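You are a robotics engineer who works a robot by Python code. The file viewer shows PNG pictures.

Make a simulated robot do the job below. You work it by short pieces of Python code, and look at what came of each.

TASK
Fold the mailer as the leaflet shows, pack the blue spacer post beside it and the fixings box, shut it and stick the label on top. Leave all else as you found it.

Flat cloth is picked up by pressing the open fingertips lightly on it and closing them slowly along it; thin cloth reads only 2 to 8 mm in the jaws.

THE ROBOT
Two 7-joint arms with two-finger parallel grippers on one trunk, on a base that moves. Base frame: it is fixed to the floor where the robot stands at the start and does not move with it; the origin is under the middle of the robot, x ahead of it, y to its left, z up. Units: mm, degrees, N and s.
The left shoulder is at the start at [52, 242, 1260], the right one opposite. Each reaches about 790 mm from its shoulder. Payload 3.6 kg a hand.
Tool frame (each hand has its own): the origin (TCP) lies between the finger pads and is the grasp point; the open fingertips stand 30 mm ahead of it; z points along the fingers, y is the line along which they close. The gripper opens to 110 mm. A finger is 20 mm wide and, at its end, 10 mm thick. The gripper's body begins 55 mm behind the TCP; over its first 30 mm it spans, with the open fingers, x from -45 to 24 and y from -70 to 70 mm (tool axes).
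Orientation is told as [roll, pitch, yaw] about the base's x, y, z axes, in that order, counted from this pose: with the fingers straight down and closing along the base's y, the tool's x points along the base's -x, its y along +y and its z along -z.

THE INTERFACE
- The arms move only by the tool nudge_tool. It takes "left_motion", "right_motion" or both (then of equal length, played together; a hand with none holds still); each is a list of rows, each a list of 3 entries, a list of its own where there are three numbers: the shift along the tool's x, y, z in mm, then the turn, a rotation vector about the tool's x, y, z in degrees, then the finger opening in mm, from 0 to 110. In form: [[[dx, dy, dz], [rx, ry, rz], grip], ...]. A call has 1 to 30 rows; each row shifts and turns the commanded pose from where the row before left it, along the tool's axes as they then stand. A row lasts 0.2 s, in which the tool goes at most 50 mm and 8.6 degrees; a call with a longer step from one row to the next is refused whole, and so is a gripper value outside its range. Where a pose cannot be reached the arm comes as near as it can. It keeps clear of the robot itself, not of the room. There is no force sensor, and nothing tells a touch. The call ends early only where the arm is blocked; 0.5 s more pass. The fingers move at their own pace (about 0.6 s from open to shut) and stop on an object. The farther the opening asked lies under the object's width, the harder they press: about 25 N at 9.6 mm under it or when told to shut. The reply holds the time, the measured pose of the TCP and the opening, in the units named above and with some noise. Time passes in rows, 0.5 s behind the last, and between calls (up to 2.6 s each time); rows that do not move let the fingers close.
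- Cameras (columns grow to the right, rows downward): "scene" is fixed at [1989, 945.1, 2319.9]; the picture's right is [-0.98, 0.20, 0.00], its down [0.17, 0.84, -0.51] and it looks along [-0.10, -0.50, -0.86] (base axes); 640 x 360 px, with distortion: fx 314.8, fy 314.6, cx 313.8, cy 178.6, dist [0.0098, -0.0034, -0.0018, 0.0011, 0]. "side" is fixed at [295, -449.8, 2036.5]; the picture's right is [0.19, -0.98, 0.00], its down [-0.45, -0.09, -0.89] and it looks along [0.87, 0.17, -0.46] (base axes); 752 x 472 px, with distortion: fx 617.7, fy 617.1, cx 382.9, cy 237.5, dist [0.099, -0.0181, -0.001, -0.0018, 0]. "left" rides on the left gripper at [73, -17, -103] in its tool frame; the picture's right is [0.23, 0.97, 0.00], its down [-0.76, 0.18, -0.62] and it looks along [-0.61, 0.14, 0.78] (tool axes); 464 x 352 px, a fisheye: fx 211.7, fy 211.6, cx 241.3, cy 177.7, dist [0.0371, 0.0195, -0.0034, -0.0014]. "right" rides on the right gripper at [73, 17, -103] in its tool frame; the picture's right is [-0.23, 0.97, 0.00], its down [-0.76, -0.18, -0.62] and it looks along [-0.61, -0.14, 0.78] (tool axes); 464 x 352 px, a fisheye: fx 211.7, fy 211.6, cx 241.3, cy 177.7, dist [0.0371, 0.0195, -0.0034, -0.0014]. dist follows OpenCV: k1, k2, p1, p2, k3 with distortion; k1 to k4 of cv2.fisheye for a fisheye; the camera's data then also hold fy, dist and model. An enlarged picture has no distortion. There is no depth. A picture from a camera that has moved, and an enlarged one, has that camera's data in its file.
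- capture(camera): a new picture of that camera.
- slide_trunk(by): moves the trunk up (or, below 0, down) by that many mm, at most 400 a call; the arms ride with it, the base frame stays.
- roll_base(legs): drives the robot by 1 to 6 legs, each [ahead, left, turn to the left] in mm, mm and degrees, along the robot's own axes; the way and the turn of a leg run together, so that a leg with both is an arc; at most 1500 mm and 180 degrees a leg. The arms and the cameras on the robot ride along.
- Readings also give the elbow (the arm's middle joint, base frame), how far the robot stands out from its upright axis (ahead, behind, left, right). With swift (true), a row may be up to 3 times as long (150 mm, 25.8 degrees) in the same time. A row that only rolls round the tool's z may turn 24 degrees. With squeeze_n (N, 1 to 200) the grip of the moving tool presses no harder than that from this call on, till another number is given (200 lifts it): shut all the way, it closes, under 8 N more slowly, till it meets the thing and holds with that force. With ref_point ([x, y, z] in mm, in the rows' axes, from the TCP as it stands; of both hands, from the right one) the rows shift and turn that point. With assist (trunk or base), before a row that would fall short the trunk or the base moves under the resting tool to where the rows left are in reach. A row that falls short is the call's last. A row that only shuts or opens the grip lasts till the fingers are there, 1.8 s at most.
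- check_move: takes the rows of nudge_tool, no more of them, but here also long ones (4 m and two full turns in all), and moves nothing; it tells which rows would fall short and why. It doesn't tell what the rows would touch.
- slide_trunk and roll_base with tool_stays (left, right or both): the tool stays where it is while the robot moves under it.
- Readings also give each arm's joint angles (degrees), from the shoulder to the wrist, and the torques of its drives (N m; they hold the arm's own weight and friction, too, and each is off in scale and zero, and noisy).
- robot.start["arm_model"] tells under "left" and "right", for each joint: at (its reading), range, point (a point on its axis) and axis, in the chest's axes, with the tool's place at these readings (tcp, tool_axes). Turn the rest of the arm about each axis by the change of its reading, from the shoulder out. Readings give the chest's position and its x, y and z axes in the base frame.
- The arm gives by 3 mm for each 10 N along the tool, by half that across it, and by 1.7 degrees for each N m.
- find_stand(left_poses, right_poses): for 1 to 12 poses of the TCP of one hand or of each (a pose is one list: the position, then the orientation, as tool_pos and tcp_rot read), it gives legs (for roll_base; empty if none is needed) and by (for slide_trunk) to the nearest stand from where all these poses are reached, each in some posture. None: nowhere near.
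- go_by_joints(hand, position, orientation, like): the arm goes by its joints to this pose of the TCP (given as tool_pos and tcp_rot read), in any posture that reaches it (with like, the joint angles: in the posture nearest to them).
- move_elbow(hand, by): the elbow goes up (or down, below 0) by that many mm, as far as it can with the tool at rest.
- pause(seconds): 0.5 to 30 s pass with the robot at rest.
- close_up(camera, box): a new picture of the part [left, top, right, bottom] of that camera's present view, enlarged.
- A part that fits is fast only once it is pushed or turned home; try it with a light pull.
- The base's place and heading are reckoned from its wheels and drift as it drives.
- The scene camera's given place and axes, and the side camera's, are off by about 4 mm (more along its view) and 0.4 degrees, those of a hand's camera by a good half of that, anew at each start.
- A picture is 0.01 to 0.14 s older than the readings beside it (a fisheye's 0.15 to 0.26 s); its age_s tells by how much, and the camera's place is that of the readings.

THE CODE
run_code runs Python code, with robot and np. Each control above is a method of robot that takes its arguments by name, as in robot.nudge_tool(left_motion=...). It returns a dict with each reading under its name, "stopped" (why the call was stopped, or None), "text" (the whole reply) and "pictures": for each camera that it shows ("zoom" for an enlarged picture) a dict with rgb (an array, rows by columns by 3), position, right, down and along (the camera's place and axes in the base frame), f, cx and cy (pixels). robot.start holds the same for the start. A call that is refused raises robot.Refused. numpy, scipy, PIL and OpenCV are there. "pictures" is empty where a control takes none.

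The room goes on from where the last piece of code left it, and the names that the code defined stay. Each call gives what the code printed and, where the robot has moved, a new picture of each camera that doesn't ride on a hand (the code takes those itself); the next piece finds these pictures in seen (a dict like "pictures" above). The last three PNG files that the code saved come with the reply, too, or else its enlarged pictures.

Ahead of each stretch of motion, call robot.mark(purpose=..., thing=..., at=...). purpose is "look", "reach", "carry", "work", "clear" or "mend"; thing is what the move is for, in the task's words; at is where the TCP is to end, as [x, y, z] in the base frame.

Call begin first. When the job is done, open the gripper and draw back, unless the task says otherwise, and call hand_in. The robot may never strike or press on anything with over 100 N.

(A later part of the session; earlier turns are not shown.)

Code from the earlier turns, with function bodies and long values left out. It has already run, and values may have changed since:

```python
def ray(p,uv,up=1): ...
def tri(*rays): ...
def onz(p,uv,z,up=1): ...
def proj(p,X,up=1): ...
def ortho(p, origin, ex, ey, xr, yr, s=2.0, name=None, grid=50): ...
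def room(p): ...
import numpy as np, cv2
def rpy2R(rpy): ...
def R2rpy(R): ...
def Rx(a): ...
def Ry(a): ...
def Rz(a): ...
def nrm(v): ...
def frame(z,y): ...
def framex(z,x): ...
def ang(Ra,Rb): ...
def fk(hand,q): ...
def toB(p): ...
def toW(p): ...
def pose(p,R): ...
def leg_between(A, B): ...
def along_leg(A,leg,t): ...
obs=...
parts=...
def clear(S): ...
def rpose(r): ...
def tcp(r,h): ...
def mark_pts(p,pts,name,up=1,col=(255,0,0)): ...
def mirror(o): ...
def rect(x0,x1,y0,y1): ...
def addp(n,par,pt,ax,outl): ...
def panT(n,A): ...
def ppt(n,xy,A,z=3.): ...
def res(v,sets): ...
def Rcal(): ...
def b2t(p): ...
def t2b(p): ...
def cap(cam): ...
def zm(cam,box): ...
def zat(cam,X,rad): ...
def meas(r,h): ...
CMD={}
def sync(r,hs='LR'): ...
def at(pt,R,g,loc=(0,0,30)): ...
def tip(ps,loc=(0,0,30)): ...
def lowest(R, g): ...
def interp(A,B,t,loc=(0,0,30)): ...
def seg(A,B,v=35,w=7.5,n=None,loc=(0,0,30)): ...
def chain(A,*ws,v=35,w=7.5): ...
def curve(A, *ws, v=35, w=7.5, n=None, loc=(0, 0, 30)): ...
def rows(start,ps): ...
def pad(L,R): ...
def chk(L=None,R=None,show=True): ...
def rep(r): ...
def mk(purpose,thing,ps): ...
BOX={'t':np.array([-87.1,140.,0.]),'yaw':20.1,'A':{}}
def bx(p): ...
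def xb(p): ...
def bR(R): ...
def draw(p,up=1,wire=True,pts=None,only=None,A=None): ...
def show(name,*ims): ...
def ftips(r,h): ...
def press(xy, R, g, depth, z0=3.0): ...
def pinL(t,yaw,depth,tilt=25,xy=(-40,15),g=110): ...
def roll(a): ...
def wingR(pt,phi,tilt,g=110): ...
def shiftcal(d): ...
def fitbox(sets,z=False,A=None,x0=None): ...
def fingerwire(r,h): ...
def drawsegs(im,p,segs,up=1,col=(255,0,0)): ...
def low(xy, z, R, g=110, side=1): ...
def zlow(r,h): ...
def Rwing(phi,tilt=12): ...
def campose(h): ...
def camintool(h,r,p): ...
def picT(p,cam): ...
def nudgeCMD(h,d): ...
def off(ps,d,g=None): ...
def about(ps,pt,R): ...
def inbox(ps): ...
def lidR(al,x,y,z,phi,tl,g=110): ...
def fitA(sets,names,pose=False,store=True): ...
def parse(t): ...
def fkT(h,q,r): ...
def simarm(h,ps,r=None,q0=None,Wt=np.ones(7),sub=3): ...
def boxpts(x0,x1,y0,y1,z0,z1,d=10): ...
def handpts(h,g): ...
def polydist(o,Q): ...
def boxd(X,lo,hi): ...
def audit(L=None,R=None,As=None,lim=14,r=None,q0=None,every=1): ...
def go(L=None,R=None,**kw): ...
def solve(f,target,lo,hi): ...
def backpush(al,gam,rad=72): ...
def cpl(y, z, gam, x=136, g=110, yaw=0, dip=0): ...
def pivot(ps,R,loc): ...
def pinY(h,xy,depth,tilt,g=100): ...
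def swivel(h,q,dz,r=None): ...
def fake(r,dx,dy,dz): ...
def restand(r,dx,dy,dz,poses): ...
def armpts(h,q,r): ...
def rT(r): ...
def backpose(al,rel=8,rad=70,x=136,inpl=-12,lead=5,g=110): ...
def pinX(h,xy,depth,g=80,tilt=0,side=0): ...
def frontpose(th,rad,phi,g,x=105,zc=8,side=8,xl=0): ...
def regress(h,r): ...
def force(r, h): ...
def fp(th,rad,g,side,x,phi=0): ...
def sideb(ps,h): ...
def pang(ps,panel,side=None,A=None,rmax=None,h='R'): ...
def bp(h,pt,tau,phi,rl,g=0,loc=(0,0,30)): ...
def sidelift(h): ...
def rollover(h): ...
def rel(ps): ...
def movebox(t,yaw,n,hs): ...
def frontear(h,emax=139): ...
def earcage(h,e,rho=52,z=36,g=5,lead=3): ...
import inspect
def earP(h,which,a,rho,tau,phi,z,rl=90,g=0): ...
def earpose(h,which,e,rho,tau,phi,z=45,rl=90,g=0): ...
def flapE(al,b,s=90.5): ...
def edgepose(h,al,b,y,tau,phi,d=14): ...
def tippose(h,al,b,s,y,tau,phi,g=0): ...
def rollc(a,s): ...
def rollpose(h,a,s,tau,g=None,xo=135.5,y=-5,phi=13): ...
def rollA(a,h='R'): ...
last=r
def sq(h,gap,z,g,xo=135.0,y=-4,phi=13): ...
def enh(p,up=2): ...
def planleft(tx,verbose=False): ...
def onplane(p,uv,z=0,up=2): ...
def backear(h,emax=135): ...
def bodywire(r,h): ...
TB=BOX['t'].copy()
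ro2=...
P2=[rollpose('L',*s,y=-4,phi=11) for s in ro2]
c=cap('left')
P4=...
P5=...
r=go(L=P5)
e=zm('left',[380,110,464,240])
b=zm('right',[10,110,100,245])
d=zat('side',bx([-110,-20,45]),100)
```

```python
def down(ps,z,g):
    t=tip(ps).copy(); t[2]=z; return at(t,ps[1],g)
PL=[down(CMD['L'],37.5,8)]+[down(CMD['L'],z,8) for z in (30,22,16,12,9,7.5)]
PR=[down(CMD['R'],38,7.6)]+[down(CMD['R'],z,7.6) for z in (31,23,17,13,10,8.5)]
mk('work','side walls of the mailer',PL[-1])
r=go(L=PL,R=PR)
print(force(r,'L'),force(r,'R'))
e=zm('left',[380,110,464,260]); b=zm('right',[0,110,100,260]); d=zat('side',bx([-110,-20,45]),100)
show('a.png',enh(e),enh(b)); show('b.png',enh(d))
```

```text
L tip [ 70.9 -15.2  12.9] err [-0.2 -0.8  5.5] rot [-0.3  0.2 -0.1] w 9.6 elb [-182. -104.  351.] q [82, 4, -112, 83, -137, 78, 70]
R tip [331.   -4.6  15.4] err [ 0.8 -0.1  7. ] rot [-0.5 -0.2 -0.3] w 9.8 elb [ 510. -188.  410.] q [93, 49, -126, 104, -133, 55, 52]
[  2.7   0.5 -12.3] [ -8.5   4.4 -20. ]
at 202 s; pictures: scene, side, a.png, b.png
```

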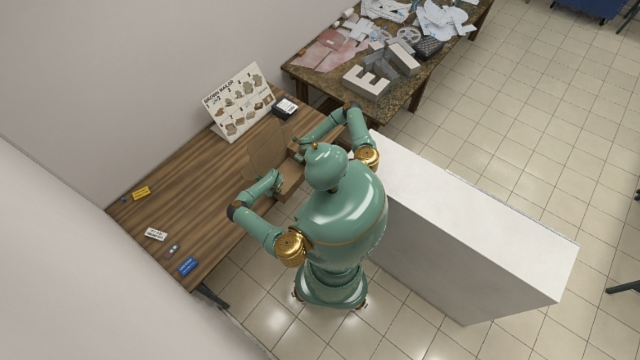

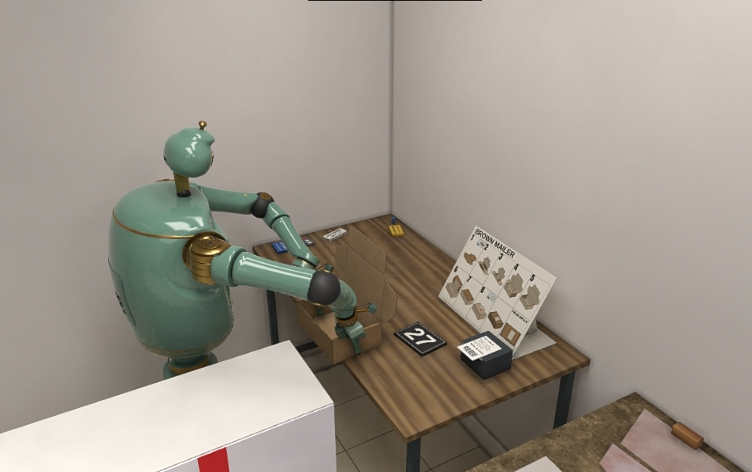

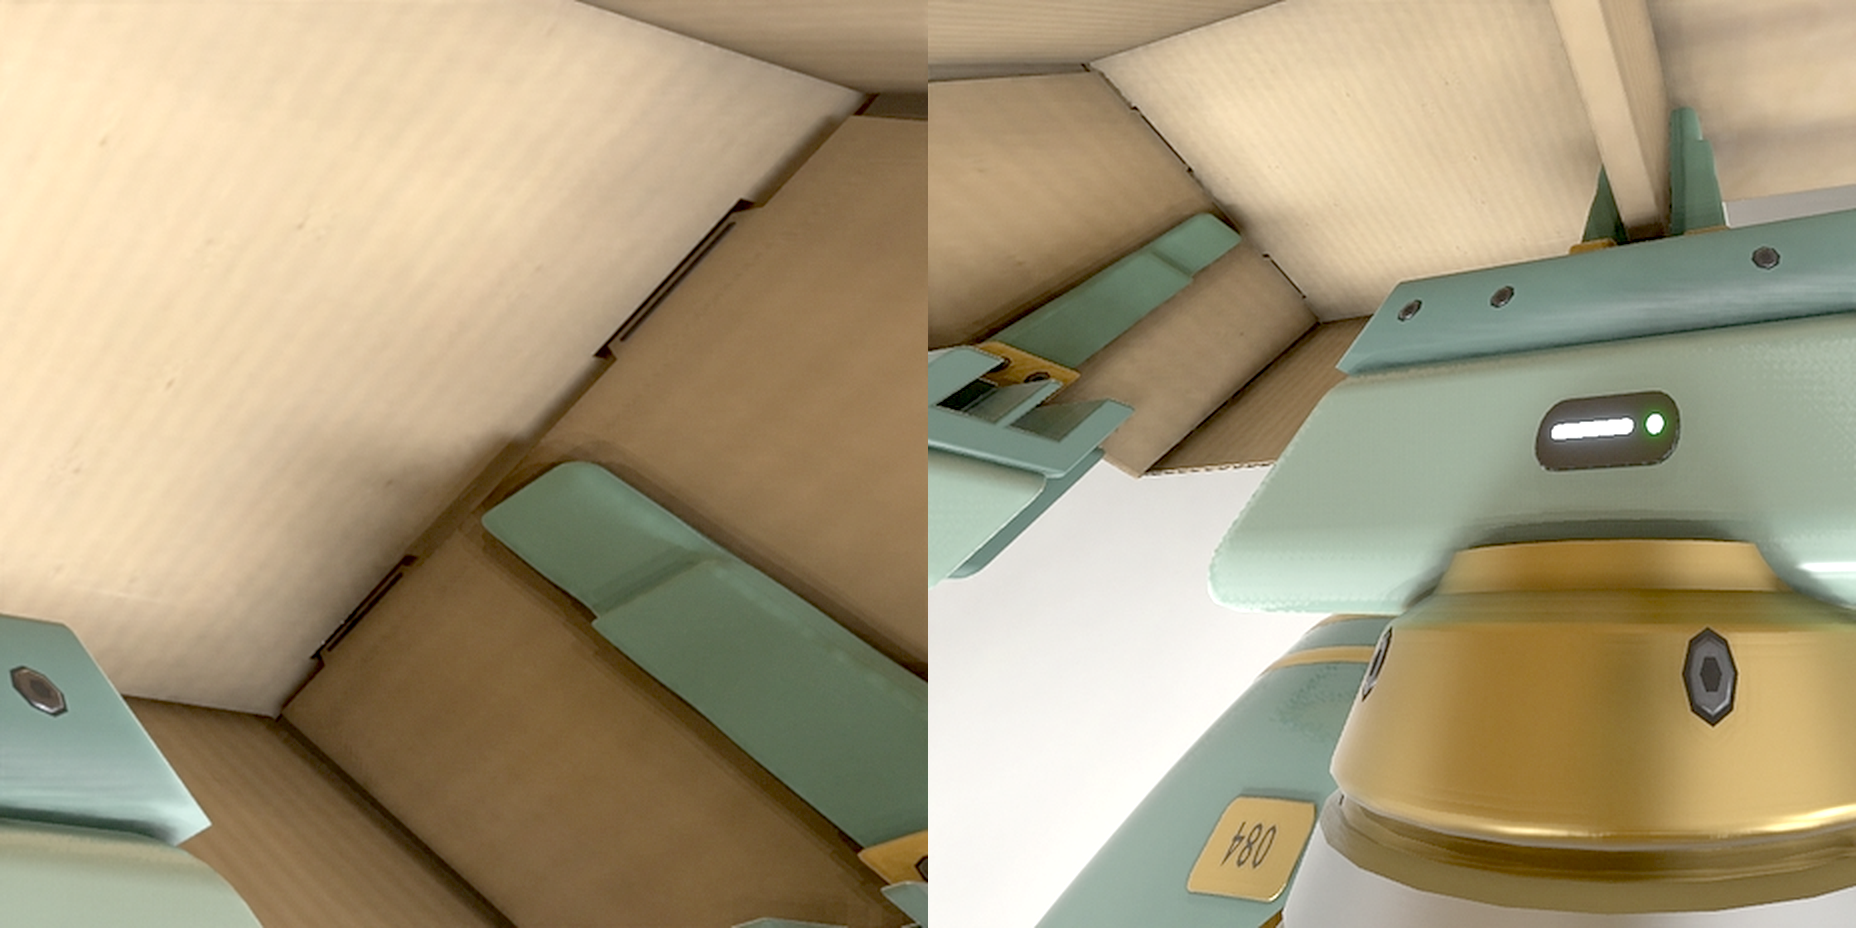

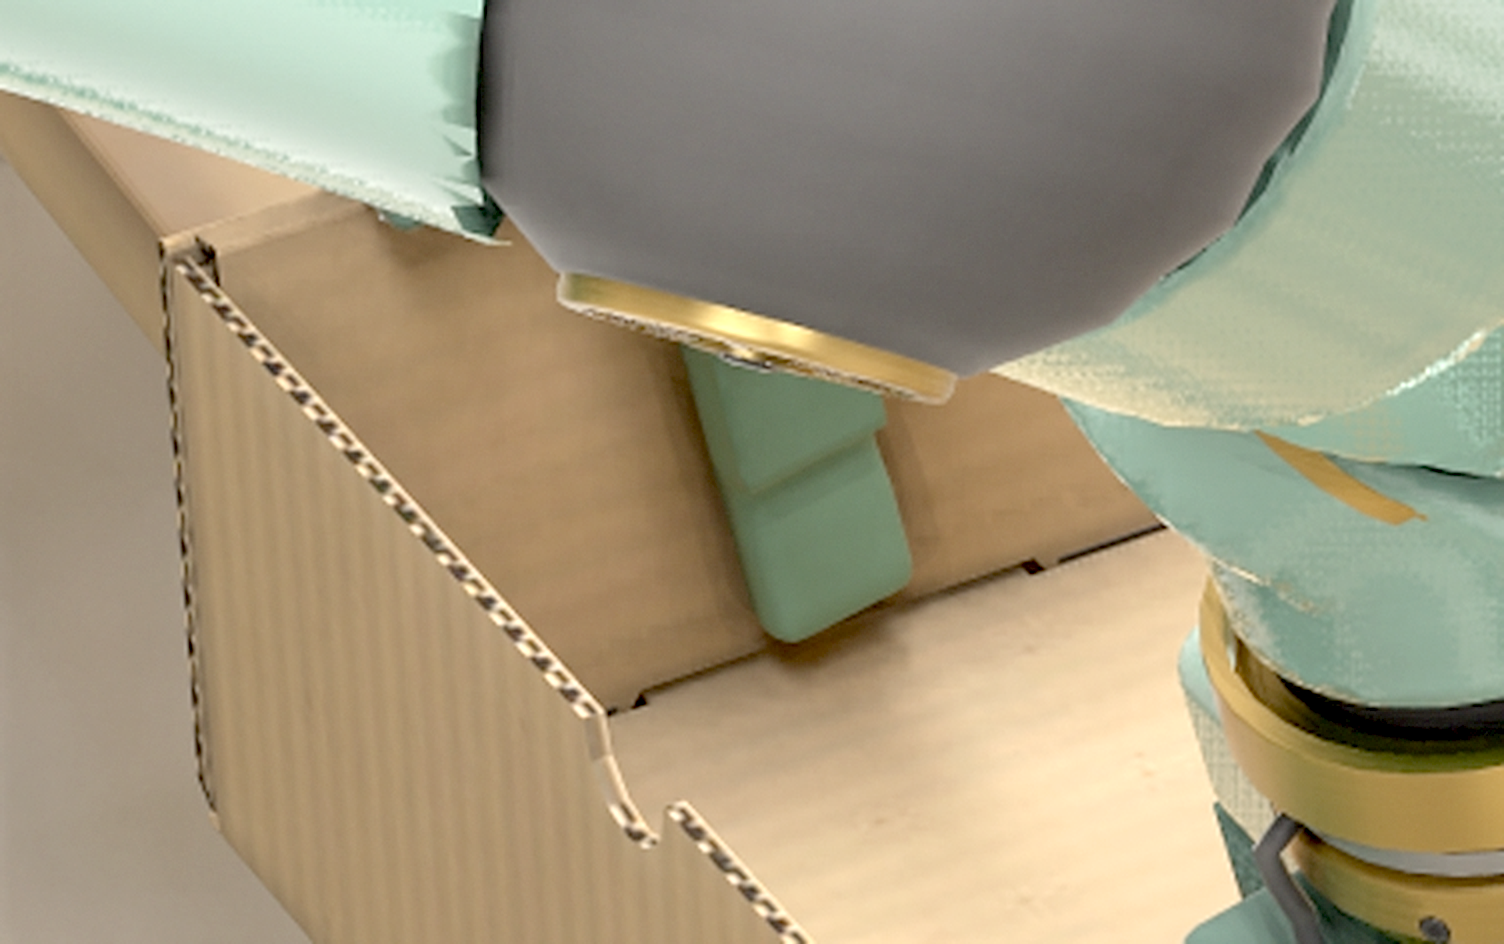

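```python
PL=[down(CMD['L'],z,8) for z in (6,4.5)]+[down(CMD['L'],4.5,8)]*12
PR=[down(CMD['R'],z,7.6) for z in (7,5.5)]+[down(CMD['R'],5.5,7.6)]*12
r=go(L=PL,R=PR)
print(force(r,'L'),force(r,'R'))
e=zm('left',[395,150,464,250]); b=zm('right',[15,150,80,250]); d=zat('side',bx([131,85,70]),70); d2=zat('side',bx([131,-85,70]),70)
show('a.png',enh(e),enh(b)); show('b.png',draw(d2,wire=False),draw(d,wire=False))
```

```text
L tip [ 72.5 -15.4  12.8] err [ 1.2 -0.8  8.4] rot [-0.6 -0.   0.1] w 9.5 elb [-185. -105.  348.] q [81, 4, -112, 83, -137, 78, 70]
R tip [331.   -5.9  12.6] err [ 0.7 -1.2  7.2] rot [-0.8 -0.2 -0.6] w 9.8 elb [ 508. -185.  411.] q [93, 48, -127, 103, -132, 54, 53]
[  0.8   1.1 -13.6] [ -5.5   4.6 -19. ]
at 205 s; pictures: scene, side, a.png, b.png
```

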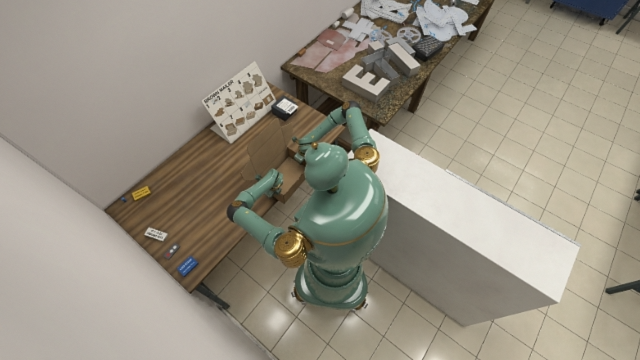

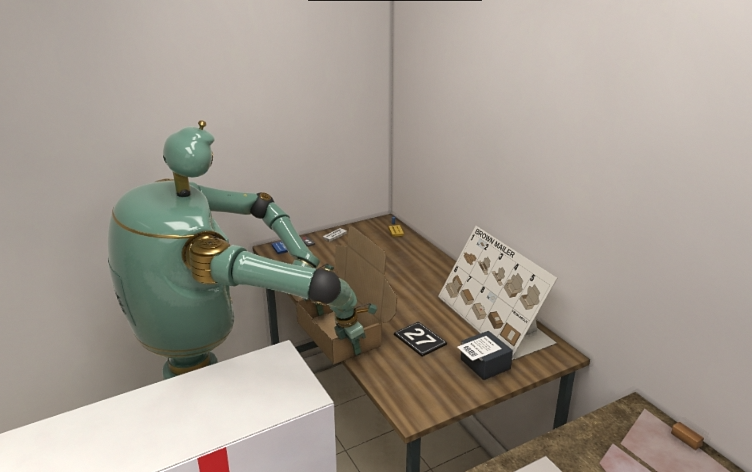

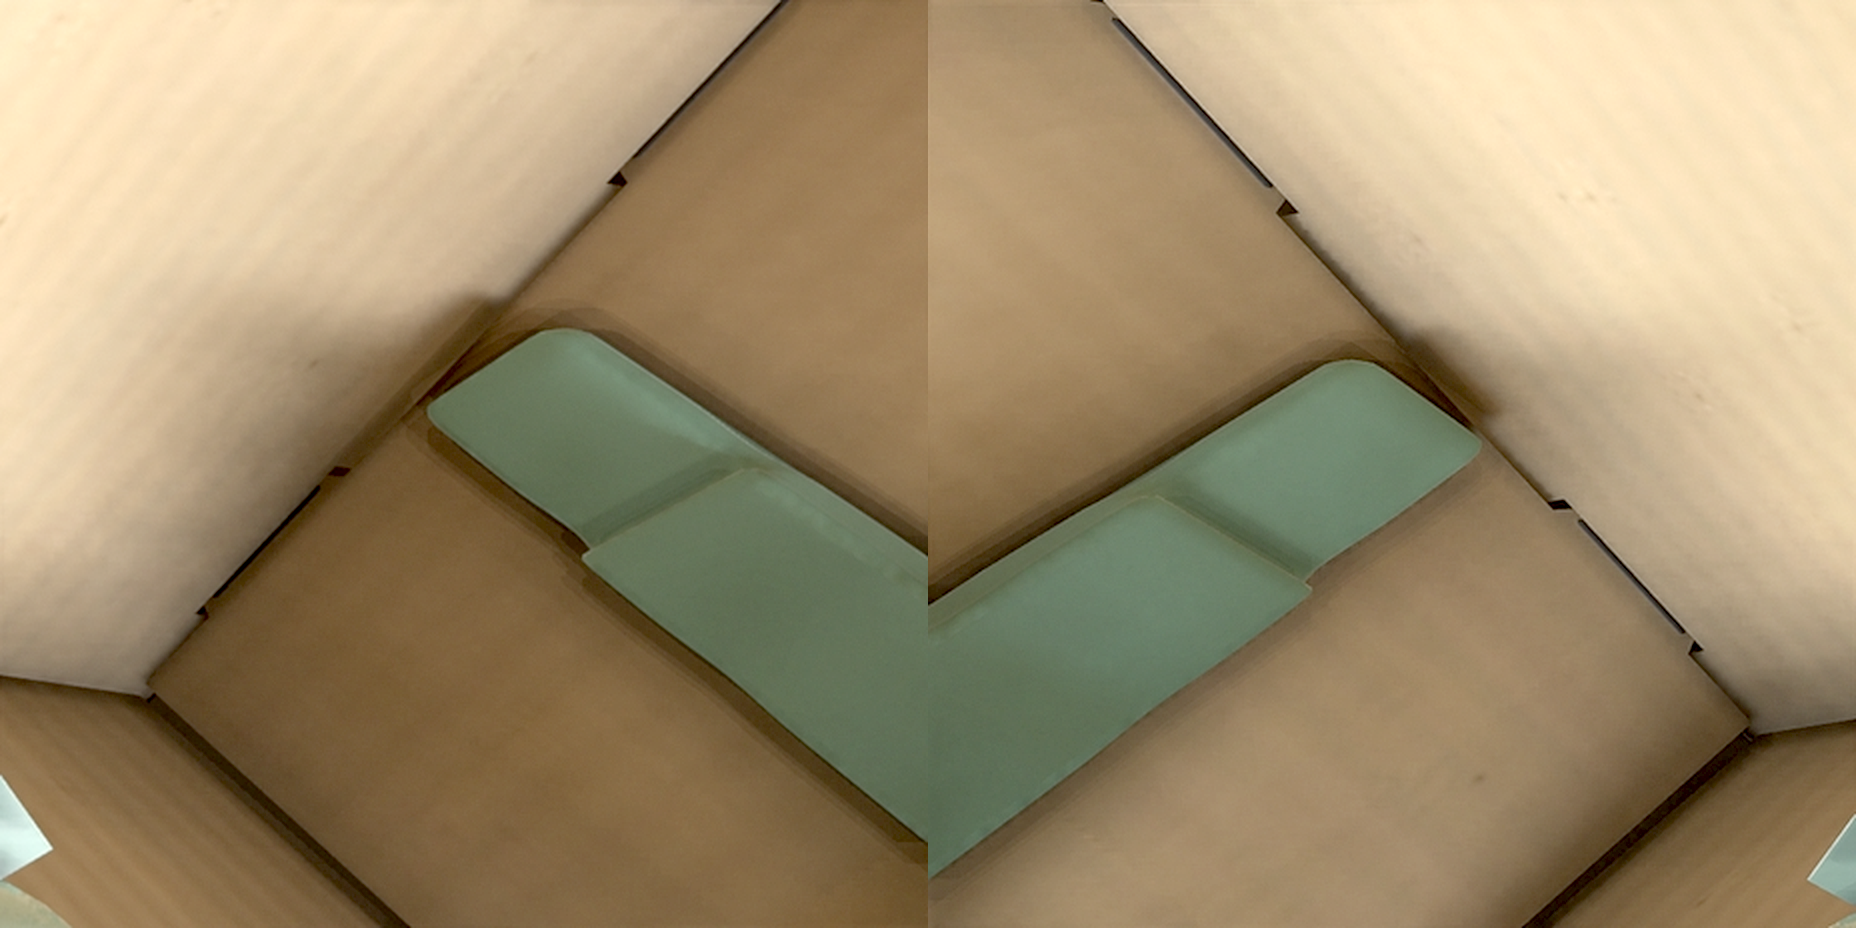

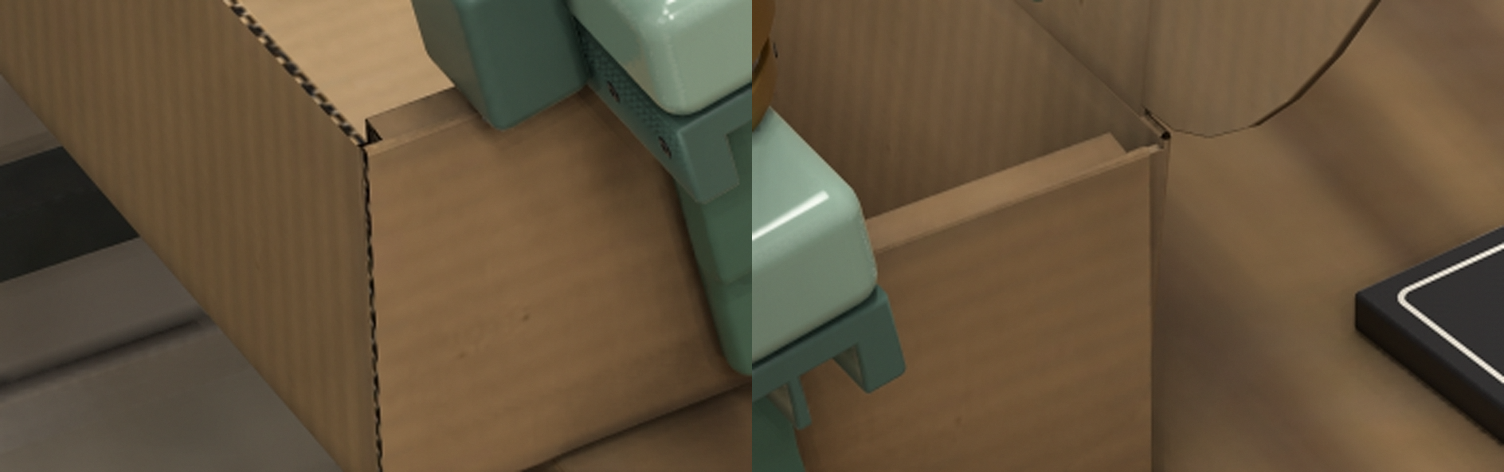

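```python
pS=zat('scene',[-400,580,10],110); pD=zat('side',[-400,580,10],110)
show('a.png',draw(pS,2,wire=False)); show('b.png',draw(pD,2,wire=False))
print(last['text'])
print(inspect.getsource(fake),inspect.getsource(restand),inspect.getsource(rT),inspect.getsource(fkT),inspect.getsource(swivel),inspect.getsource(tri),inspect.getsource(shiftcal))
```

```text
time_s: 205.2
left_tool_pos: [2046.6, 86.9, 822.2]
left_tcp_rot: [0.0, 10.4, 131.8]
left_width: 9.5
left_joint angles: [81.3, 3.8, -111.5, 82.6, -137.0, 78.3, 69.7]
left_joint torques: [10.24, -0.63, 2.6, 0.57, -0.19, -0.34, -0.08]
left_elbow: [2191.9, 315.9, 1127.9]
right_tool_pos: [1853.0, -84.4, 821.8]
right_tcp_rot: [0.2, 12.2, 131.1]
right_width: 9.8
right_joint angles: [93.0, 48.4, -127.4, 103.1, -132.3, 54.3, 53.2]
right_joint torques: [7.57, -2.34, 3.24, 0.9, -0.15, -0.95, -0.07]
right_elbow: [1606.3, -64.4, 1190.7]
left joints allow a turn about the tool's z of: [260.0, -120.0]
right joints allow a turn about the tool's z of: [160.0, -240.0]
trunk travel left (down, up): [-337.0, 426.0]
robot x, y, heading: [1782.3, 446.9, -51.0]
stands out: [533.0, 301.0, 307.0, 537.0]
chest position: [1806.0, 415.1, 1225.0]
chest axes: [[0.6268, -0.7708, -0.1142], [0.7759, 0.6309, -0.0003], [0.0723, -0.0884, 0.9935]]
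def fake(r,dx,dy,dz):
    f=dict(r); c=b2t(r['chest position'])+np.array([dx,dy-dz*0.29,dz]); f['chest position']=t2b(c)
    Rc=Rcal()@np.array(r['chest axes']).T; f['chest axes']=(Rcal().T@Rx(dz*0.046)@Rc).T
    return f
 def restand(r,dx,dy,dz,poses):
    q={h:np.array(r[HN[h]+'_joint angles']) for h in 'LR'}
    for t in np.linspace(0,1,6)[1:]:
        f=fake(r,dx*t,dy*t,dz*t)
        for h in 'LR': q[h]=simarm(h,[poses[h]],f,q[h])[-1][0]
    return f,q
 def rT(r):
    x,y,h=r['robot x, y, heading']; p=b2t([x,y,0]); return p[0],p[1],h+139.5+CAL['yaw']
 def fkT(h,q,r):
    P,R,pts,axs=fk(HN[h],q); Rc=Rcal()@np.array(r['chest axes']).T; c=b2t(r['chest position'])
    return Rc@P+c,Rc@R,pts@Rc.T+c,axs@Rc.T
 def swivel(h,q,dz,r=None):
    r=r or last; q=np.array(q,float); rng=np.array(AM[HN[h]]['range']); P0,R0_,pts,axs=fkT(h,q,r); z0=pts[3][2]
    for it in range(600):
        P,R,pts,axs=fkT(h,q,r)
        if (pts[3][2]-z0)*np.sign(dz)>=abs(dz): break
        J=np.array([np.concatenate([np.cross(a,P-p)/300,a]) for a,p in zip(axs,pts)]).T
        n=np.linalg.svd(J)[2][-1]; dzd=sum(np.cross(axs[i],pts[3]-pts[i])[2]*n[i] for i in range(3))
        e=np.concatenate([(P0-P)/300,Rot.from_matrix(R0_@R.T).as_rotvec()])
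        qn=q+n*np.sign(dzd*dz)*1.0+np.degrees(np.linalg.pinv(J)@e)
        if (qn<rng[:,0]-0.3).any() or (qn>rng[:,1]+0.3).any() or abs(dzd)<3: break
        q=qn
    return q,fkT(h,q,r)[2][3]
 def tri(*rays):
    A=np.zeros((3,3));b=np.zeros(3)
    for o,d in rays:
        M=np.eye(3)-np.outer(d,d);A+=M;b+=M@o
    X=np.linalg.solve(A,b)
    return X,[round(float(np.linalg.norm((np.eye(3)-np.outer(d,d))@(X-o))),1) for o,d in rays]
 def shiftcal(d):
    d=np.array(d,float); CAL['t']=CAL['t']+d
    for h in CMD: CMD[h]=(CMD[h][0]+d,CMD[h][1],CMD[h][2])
at 205 s; pictures: a.png, b.png
```

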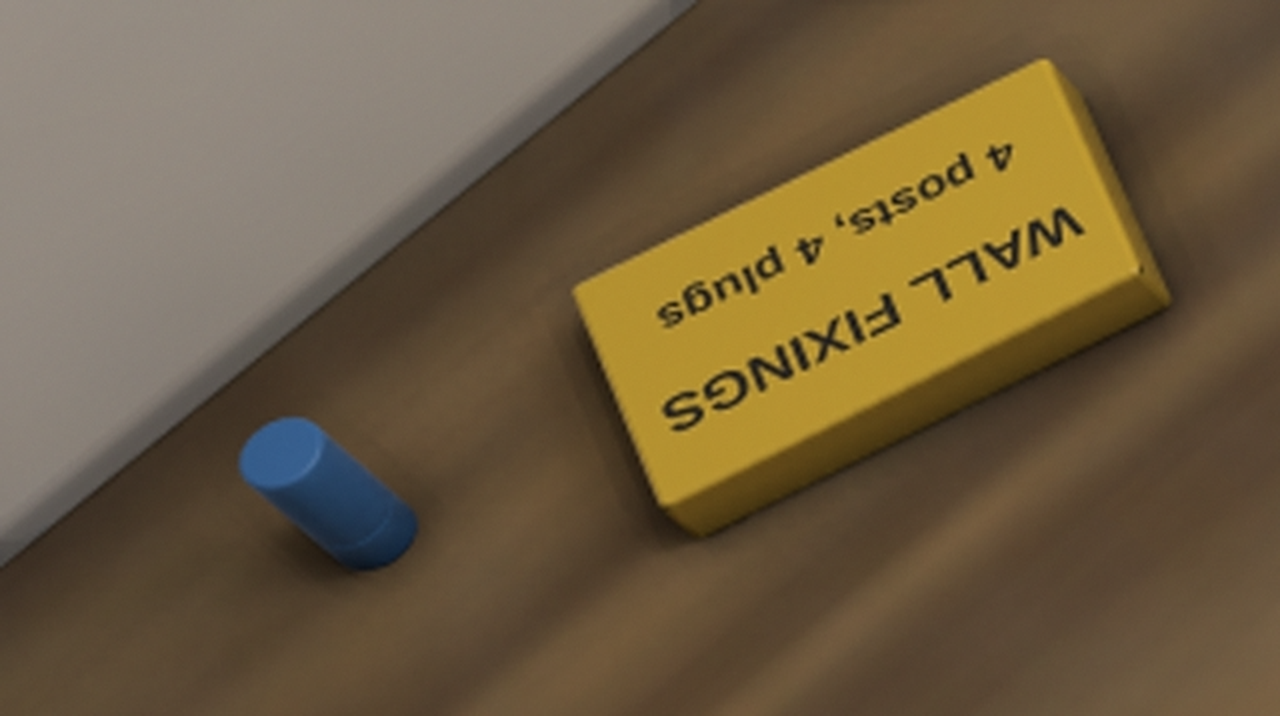

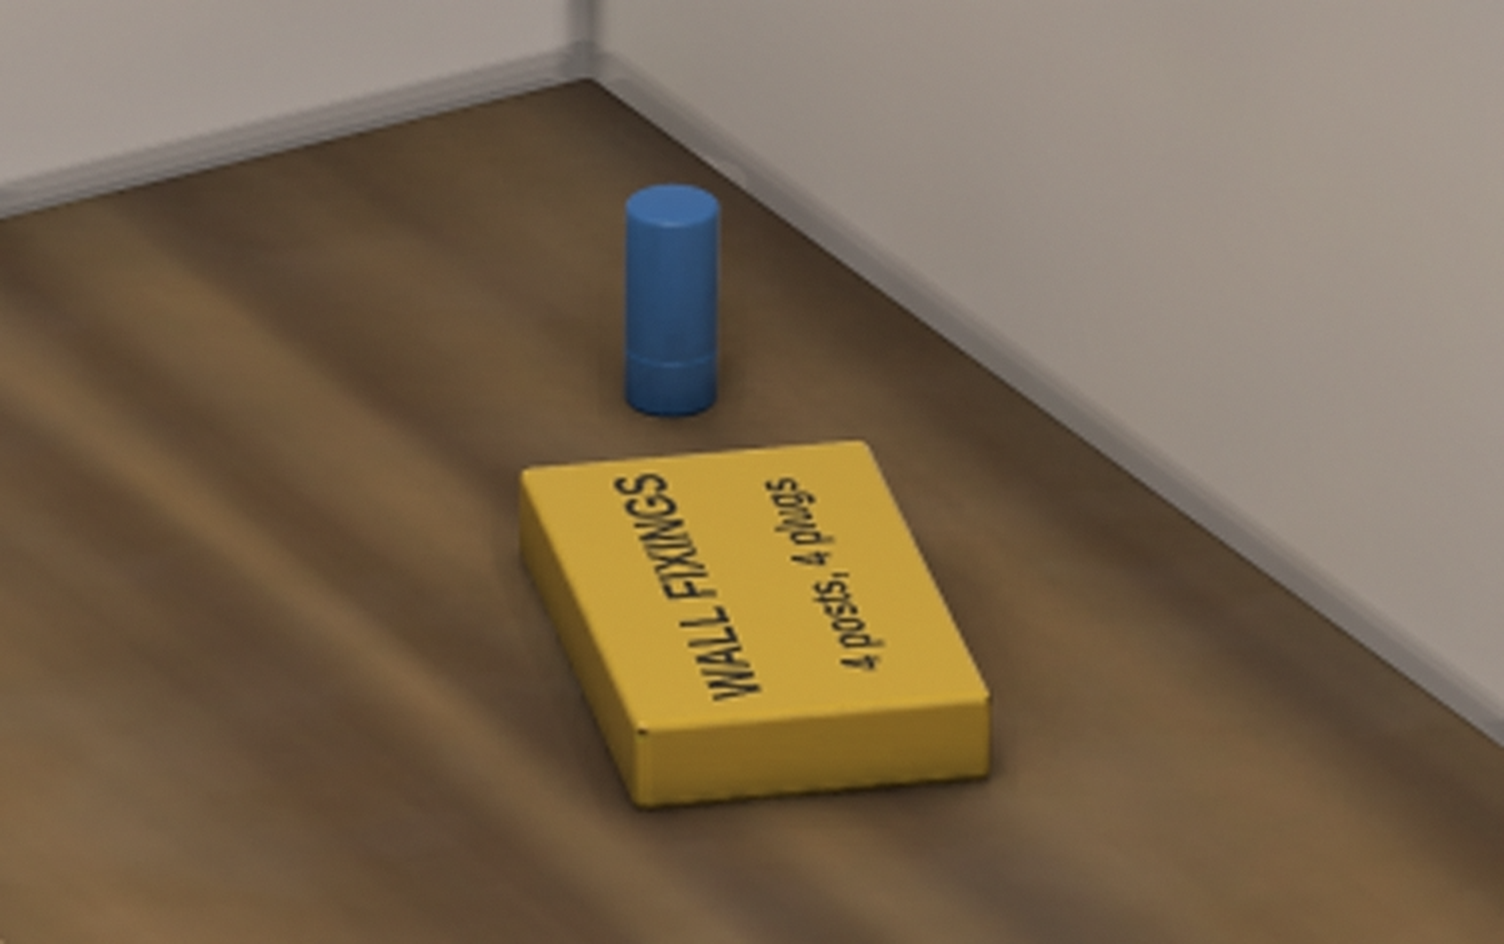

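```python
pairs={'FL':((662,505),(523,469)),'BL':((574,291),(864,441)),'BR':((1047,59),(989,696)),'FR':((1142,269),(642,731)),'FRb':((1171,301),(640,808)),'top':((282,453),(673,205)),'bot':((376,535),(671,396))}
PT={}
for k,(u,v) in pairs.items():
    X,e_=tri(ray(pS,np.array(u)/2),ray(pD,np.array(v)/2)); PT[k]=X; print(k,X.round(1),e_)
print('len',np.linalg.norm(PT['FR']-PT['FL']),np.linalg.norm(PT['BR']-PT['FR']),'yaw',np.degrees(np.arctan2(*(PT['FR']-PT['FL'])[1::-1])))
print('post d',93/2/pD['f']*np.linalg.norm(PT['top']-pD['position']))
P,R_,pts,axs=fk('left',[0,0,0,2,0,0,0]); print(pts.round(),P.round())
print(np.linalg.norm(pts[3]-pts[1]),np.linalg.norm(pts[5]-pts[3]),np.linalg.norm(P-pts[5]))
print(b2t(last['chest position']),rT(last), fkT('L',last['left_joint angles'],last)[2][1])
```

```text
FL [-414.7  551.9   12. ] [0.3, 0.3]
BL [-398.5  600.1   11.5] [0.5, 0.5]
BR [-318.2  572.5   12.1] [0.6, 0.6]
FR [-334.4  524.6   11.5] [0.4, 0.4]
FRb [-334.6  524.6   -0.8] [0.2, 0.2]
top [-448.9  597.4   29.8] [0.2, 0.2]
bot [-449.   597.4   -1.8] [0.2, 0.2]
len 84.86219765592296 50.53180415946058 yaw -18.74957597202593
post d 13.78458484530625
[[  19.  174.    0.]
 [  19.  242.    0.]
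 [  19.  242.  -93.]
 [  49.  242. -312.]
 [  23.  242. -405.]
 [  30.  242. -601.]
 [  32.  242. -656.]] [  37.  242. -791.]
313.3815621066522 289.50638817199905 189.95328001537283
[  48.8 -427.   445.1] (np.float64(46.83485966922126), np.float64(-466.63551468120943), 89.4) [-192.7 -405.7  443. ]
at 205 s; pictures: none, as the robot has not moved
```

```python
print(parts,obs)
Rc=Rcal()@np.array(last['chest axes']).T; c=b2t(last['chest position'])
def ring(z,ax,ay,x0=0,n=48,pw=2.6):
    t=np.linspace(0,2*np.pi,n+1); f=lambda u:np.sign(u)*np.abs(u)**(2/pw)
    X=np.stack([x0+ax*f(np.cos(t)),ay*f(np.sin(t)),np.full(n+1,z)],1)@Rc.T+c
    return [(X[i],X[i+1]) for i in range(n)]
sg=[]
for z in(0,-100,-200,-300,-380): sg+=ring(z,147,180,-2)
p1=zm('side',[60,110,400,400]); im=draw(p1,2,wire=False); drawsegs(im,p1,sg,2,(255,0,0))
p2=zm('scene',[240,130,420,330]); im2=draw(p2,2,wire=False); drawsegs(im2,p2,sg,2,(255,0,0))
show('a.png',im); show('b.png',im2)
```

```text
[((100, 195), 85, 0), ((100, -195), 85, 0), ((-236, 0), 85, 0), ((0, 0), 210, 0), ((315, 409), 65, 1150), ((303, -425), 65, 1150), ((386, 143), 95, 970), ((432, -182), 95, 970)] {'cab': (-1337, -1027, -87, 1022, 939), 'bench': (-560, 500, -1300, -720, 900), 'console': (-2260, -1060, -1300, -866, 1000), 'wall': (-3000, -2260, -2000, 3000, 3000), 'table': (-2256, -985, 1209, 1906, 770)}
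at 205 s; pictures: a.png, b.png
```

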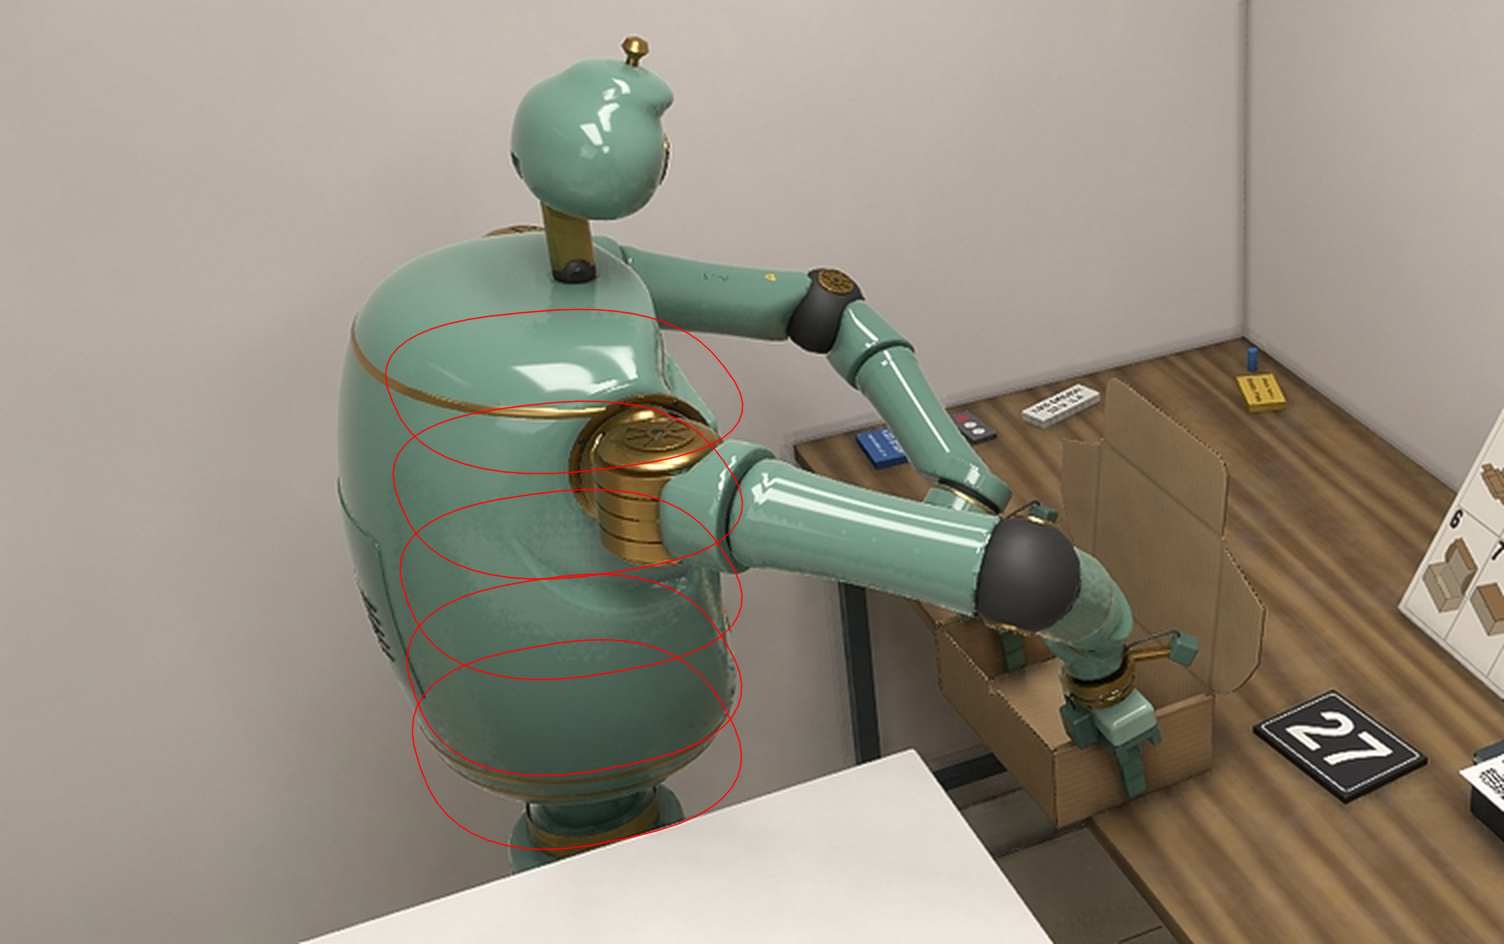

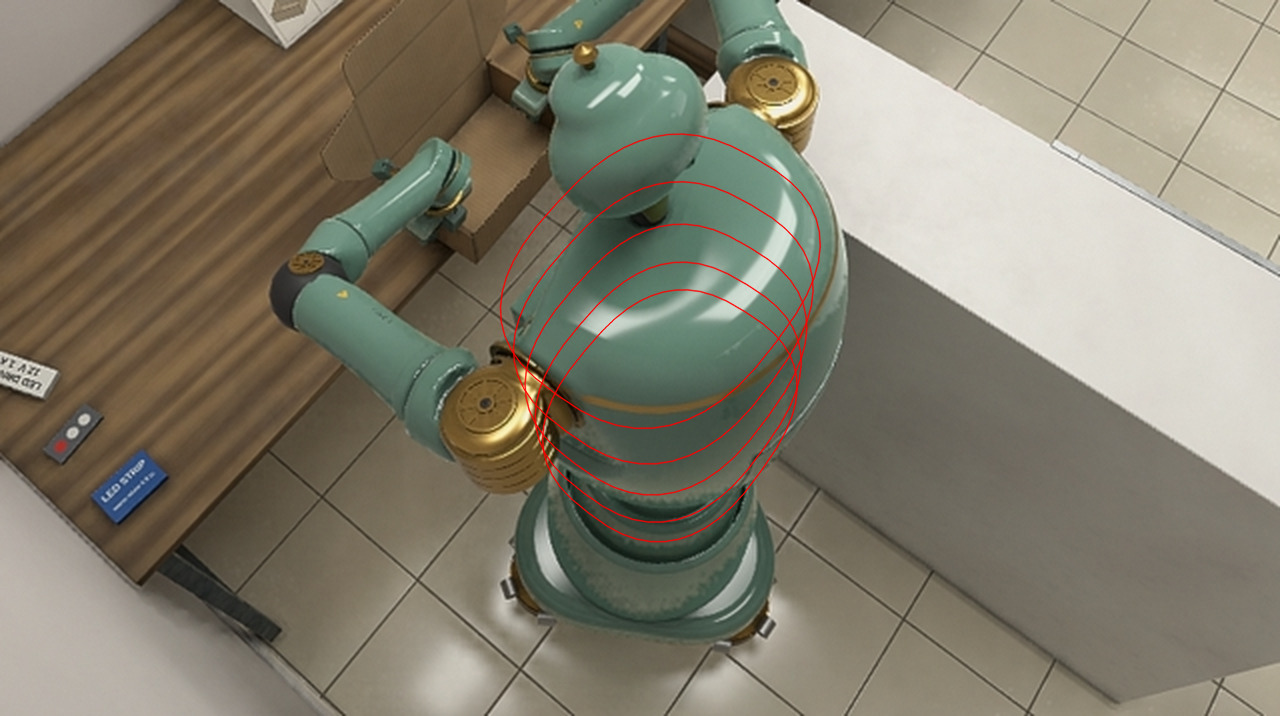

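```python
def fakeS(r,x,y,hd,dz):
    x0,y0,h0=rT(r); f=dict(r); c=b2t(r['chest position']); Rc=Rcal()@np.array(r['chest axes']).T
    loc=Rz(90-h0)@(c-np.array([x0,y0,0]))+np.array([0,-dz*0.29,dz]); Rl=Rx(dz*0.046)@Rz(90-h0)@Rc
    f['chest position']=t2b(Rz(hd-90)@loc+np.array([x,y,0])); f['chest axes']=(Rcal().T@Rz(hd-90)@Rl).T
    return f
def ride(ps,A,B):
    Rr=Rz(B[2]-A[2]); return (Rr@(ps[0]-np.array([A[0],A[1],0]))+np.array([B[0],B[1],0]),Rr@ps[1],ps[2])
def aim(az,tau,rl=180): return Rz(az-90)@Rx(tau)@roll(rl)
sv=(BOX['t'].copy(),BOX['yaw'],dict(BOX['A']),dict(CMD))
BOX['t']=np.array([201.,-5.5,0]); BOX['yaw']=2.1; BOX['A']['back']=87
S0=rT(last); SA=(-45,-215,65)
gR=sq('R',9,50,0,xo=134.5,y=-48); gL=sq('L',9,50,0,xo=134.5,y=-10,phi=11)
q={'L':simarm('L',seg(CMD['L'],gL,v=15),last)[-1][0],'R':simarm('R',seg(CMD['R'],gR,v=15),last)[-1][0]}; CMD['L'],CMD['R']=gL,gR
tgt=np.array([S0[0],S0[1],0])+Rz(S0[2]-90)@np.array([-55,420,0])
mv=movebox(tgt,S0[2]-90,9,'LR'); print(tgt)
for h in 'LR':
    S=simarm(h,mv[h],last,q[h]); q[h]=S[-1][0]; print(h,q[h].round(),S[-1][1].round()); CMD[h]=ride(mv[h][-1],S0,SA)
BOX['t']=ride((tgt,np.eye(3),0),S0,SA)[0]; BOX['yaw']=SA[2]-90; print('box',BOX['t'])
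for dz in(-20,-40,-60):
    f=fakeS(last,*SA,dz)
    for h in 'LR': q[h]=simarm(h,[CMD[h]],f,q[h])[-1][0]
print(q, fkT('L',q['L'],f)[2][1],fkT('R',q['R'],f)[2][1])
post=at([-449,597.4,9],aim(102,38),40,(0,0,24))
up_=off(CMD['L'],[0,0,70],40); w1=at(bx([-260,20,150]),aim(75,22),40); w2=off(post,Rz(12)@np.array([0,-70,60]))
p=curve(CMD['L'],up_,w1,w2,post,v=45,w=8)
audit(L=p,r=f,q0=q,every=2); S=simarm('L',p,f,q['L']); print([s[0].round().tolist() for s in S[::4]]); qp=S[-1][0]
for nm,P in[('fix',at([-366.5,562.3,4],aim(71.3,28),100)),('placepost',inbox(at([-62,62,12],aim(90,38),14,(0,0,24)))),('placefix',inbox(at([8,45,7],aim(90,28),85)))]:
    S=simarm('L',seg(post,P,v=40),f,qp); print(nm,S[-1][0].round(),S[-1][1].round(),round(S[-1][3],1))
    if nm!='fix': audit(L=[P],r=f,q0={'L':S[-1][0],'R':q['R']})
BOX['t'],BOX['yaw'],BOX['A']=sv[:3]; CMD.update(sv[3])
```

```text
[ -3.8 -46.1   0. ]
L [  91.   42. -119.  118. -144.   73.   67.] [-381. -158.  405.]
R [  90.   21. -120.  118. -149.   82.   85.] [ 382. -114.  394.]
box [ 82.7 188.9   0. ]
{'L': array([ 101.3,   45.8, -117.3,  127.3, -139.9,   80.5,   65.2]), 'R': array([  99.3,   22.8, -115.3,  127.1, -144.7,   88.5,   85.2])} [-230.7  -44.9  382.1] [ 207.9 -248.3  382.2]
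15 rows; near: L fing-table 0@14, L fing-wallB 32@14, L fing-sideL 14@0, L fing-topL 12@0, L fing-inL 12@0, L arm-wall -19@8, R fing-earFR 0@0, R fing-sideR 0@0, R fing-topR 0@0, R fing-inR 0@0
  L q end [84, 59, -121, 39, -81, 24, 19] margin [50, 55, 17, 9, 22, 76, 110] min|j6| 23 maxdq 31 err 0.0 0.0 elb [-388.  219.  320.]
[[109.0, 48.0, -114.0, 131.0, -133.0, 85.0, 61.0], [120.0, 75.0, -119.0, 133.0, -139.0, 86.0, 48.0], [119.0, 92.0, -122.0, 114.0, -141.0, 70.0, 36.0], [108.0, 79.0, -130.0, 78.0, -129.0, 38.0, 51.0]]
fix [  86.   64. -112.   51.  -72.   38.  -27.] [-408.  209.  333.] 0.0
placepost [ 110.   12. -143.  115. -164.   70.  113.] [-144.  254.  416.] 9.7
1 rows; near: L fing-table 1@0, L fing-base 0@0, L fing-back 13@0, L body-earBL 0@0, L body-earFL 0@0, L body-sideL 0@0, L body-topL 0@0, L body-inL 0@0, R fing-earFR 0@0, R fing-sideR 0@0, R fing-topR 0@0, R fing-inR 0@0
  L q end [110, 12, -143, 116, -164, 70, 113] margin [60, 35, 4, 28, 0, 94, 59] min|j6| 69 maxdq 0 err 9.7 3.0 elb [-144.  254.  416.]
placefix [ 103.   10. -130.  111. -154.   74.  100.] [-127.  251.  382.] 0.0
1 rows; near: L fing-table 2@0, L fing-base 0@0, R fing-earFR 0@0, R fing-sideR 0@0, R fing-topR 0@0, R fing-inR 0@0, LR body-fing 35@0, LR body-body 16@0, LR arm-body 12@0, LR arm-arm 28@0
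  L q end [103, 10, -130, 111, -154, 74, 100] margin [67, 33, 17, 33, 10, 90, 72] min|j6| 74 maxdq 0 err 0.0 0.0 elb [-127.  251.  382.]
at 205 s; pictures: none, as the robot has not moved
```

```python
BOX['t']=np.array([201.,-5.5,0]); BOX['yaw']=2.1; BOX['A']['back']=87
PL=[down(CMD['L'],8,22),down(CMD['L'],20,24)]; PR=[down(CMD['R'],9,22),down(CMD['R'],20,24)]
mk('clear','side walls of the mailer',PL[-1])
r=go(L=PL,R=PR)
print(force(r,'L'),force(r,'R'))
e=zm('left',[380,110,464,260]); b=zm('right',[0,110,90,260]); d=zat('side',bx([0,0,60]),200); s_=zat('scene',bx([0,0,60]),220)
show('a.png',enh(e),enh(b)); show('b.png',draw(s_,wire=False),draw(d,wire=False)); show('c.png',draw(cap('left'),2,wire=False),draw(cap('right'),2,wire=False))
```

```text
L tip [ 73.9 -13.7  22.6] err [2.8 0.5 2.6] rot [0.1 0.2 0. ] w 24.6 elb [-185. -104.  356.] q [83, 4, -111, 84, -137, 80, 70]
R tip [330.7  -2.9  19.8] err [ 0.5  1.5 -0.1] rot [-0.2 -0.3 -0.2] w 23.7 elb [ 515. -190.  417.] q [94, 49, -127, 105, -133, 55, 53]
[-1.5 -0.5 -0.9] [ 0.2  1.5 -2. ]
at 206 s; pictures: scene, side, a.png, b.png, c.png
```

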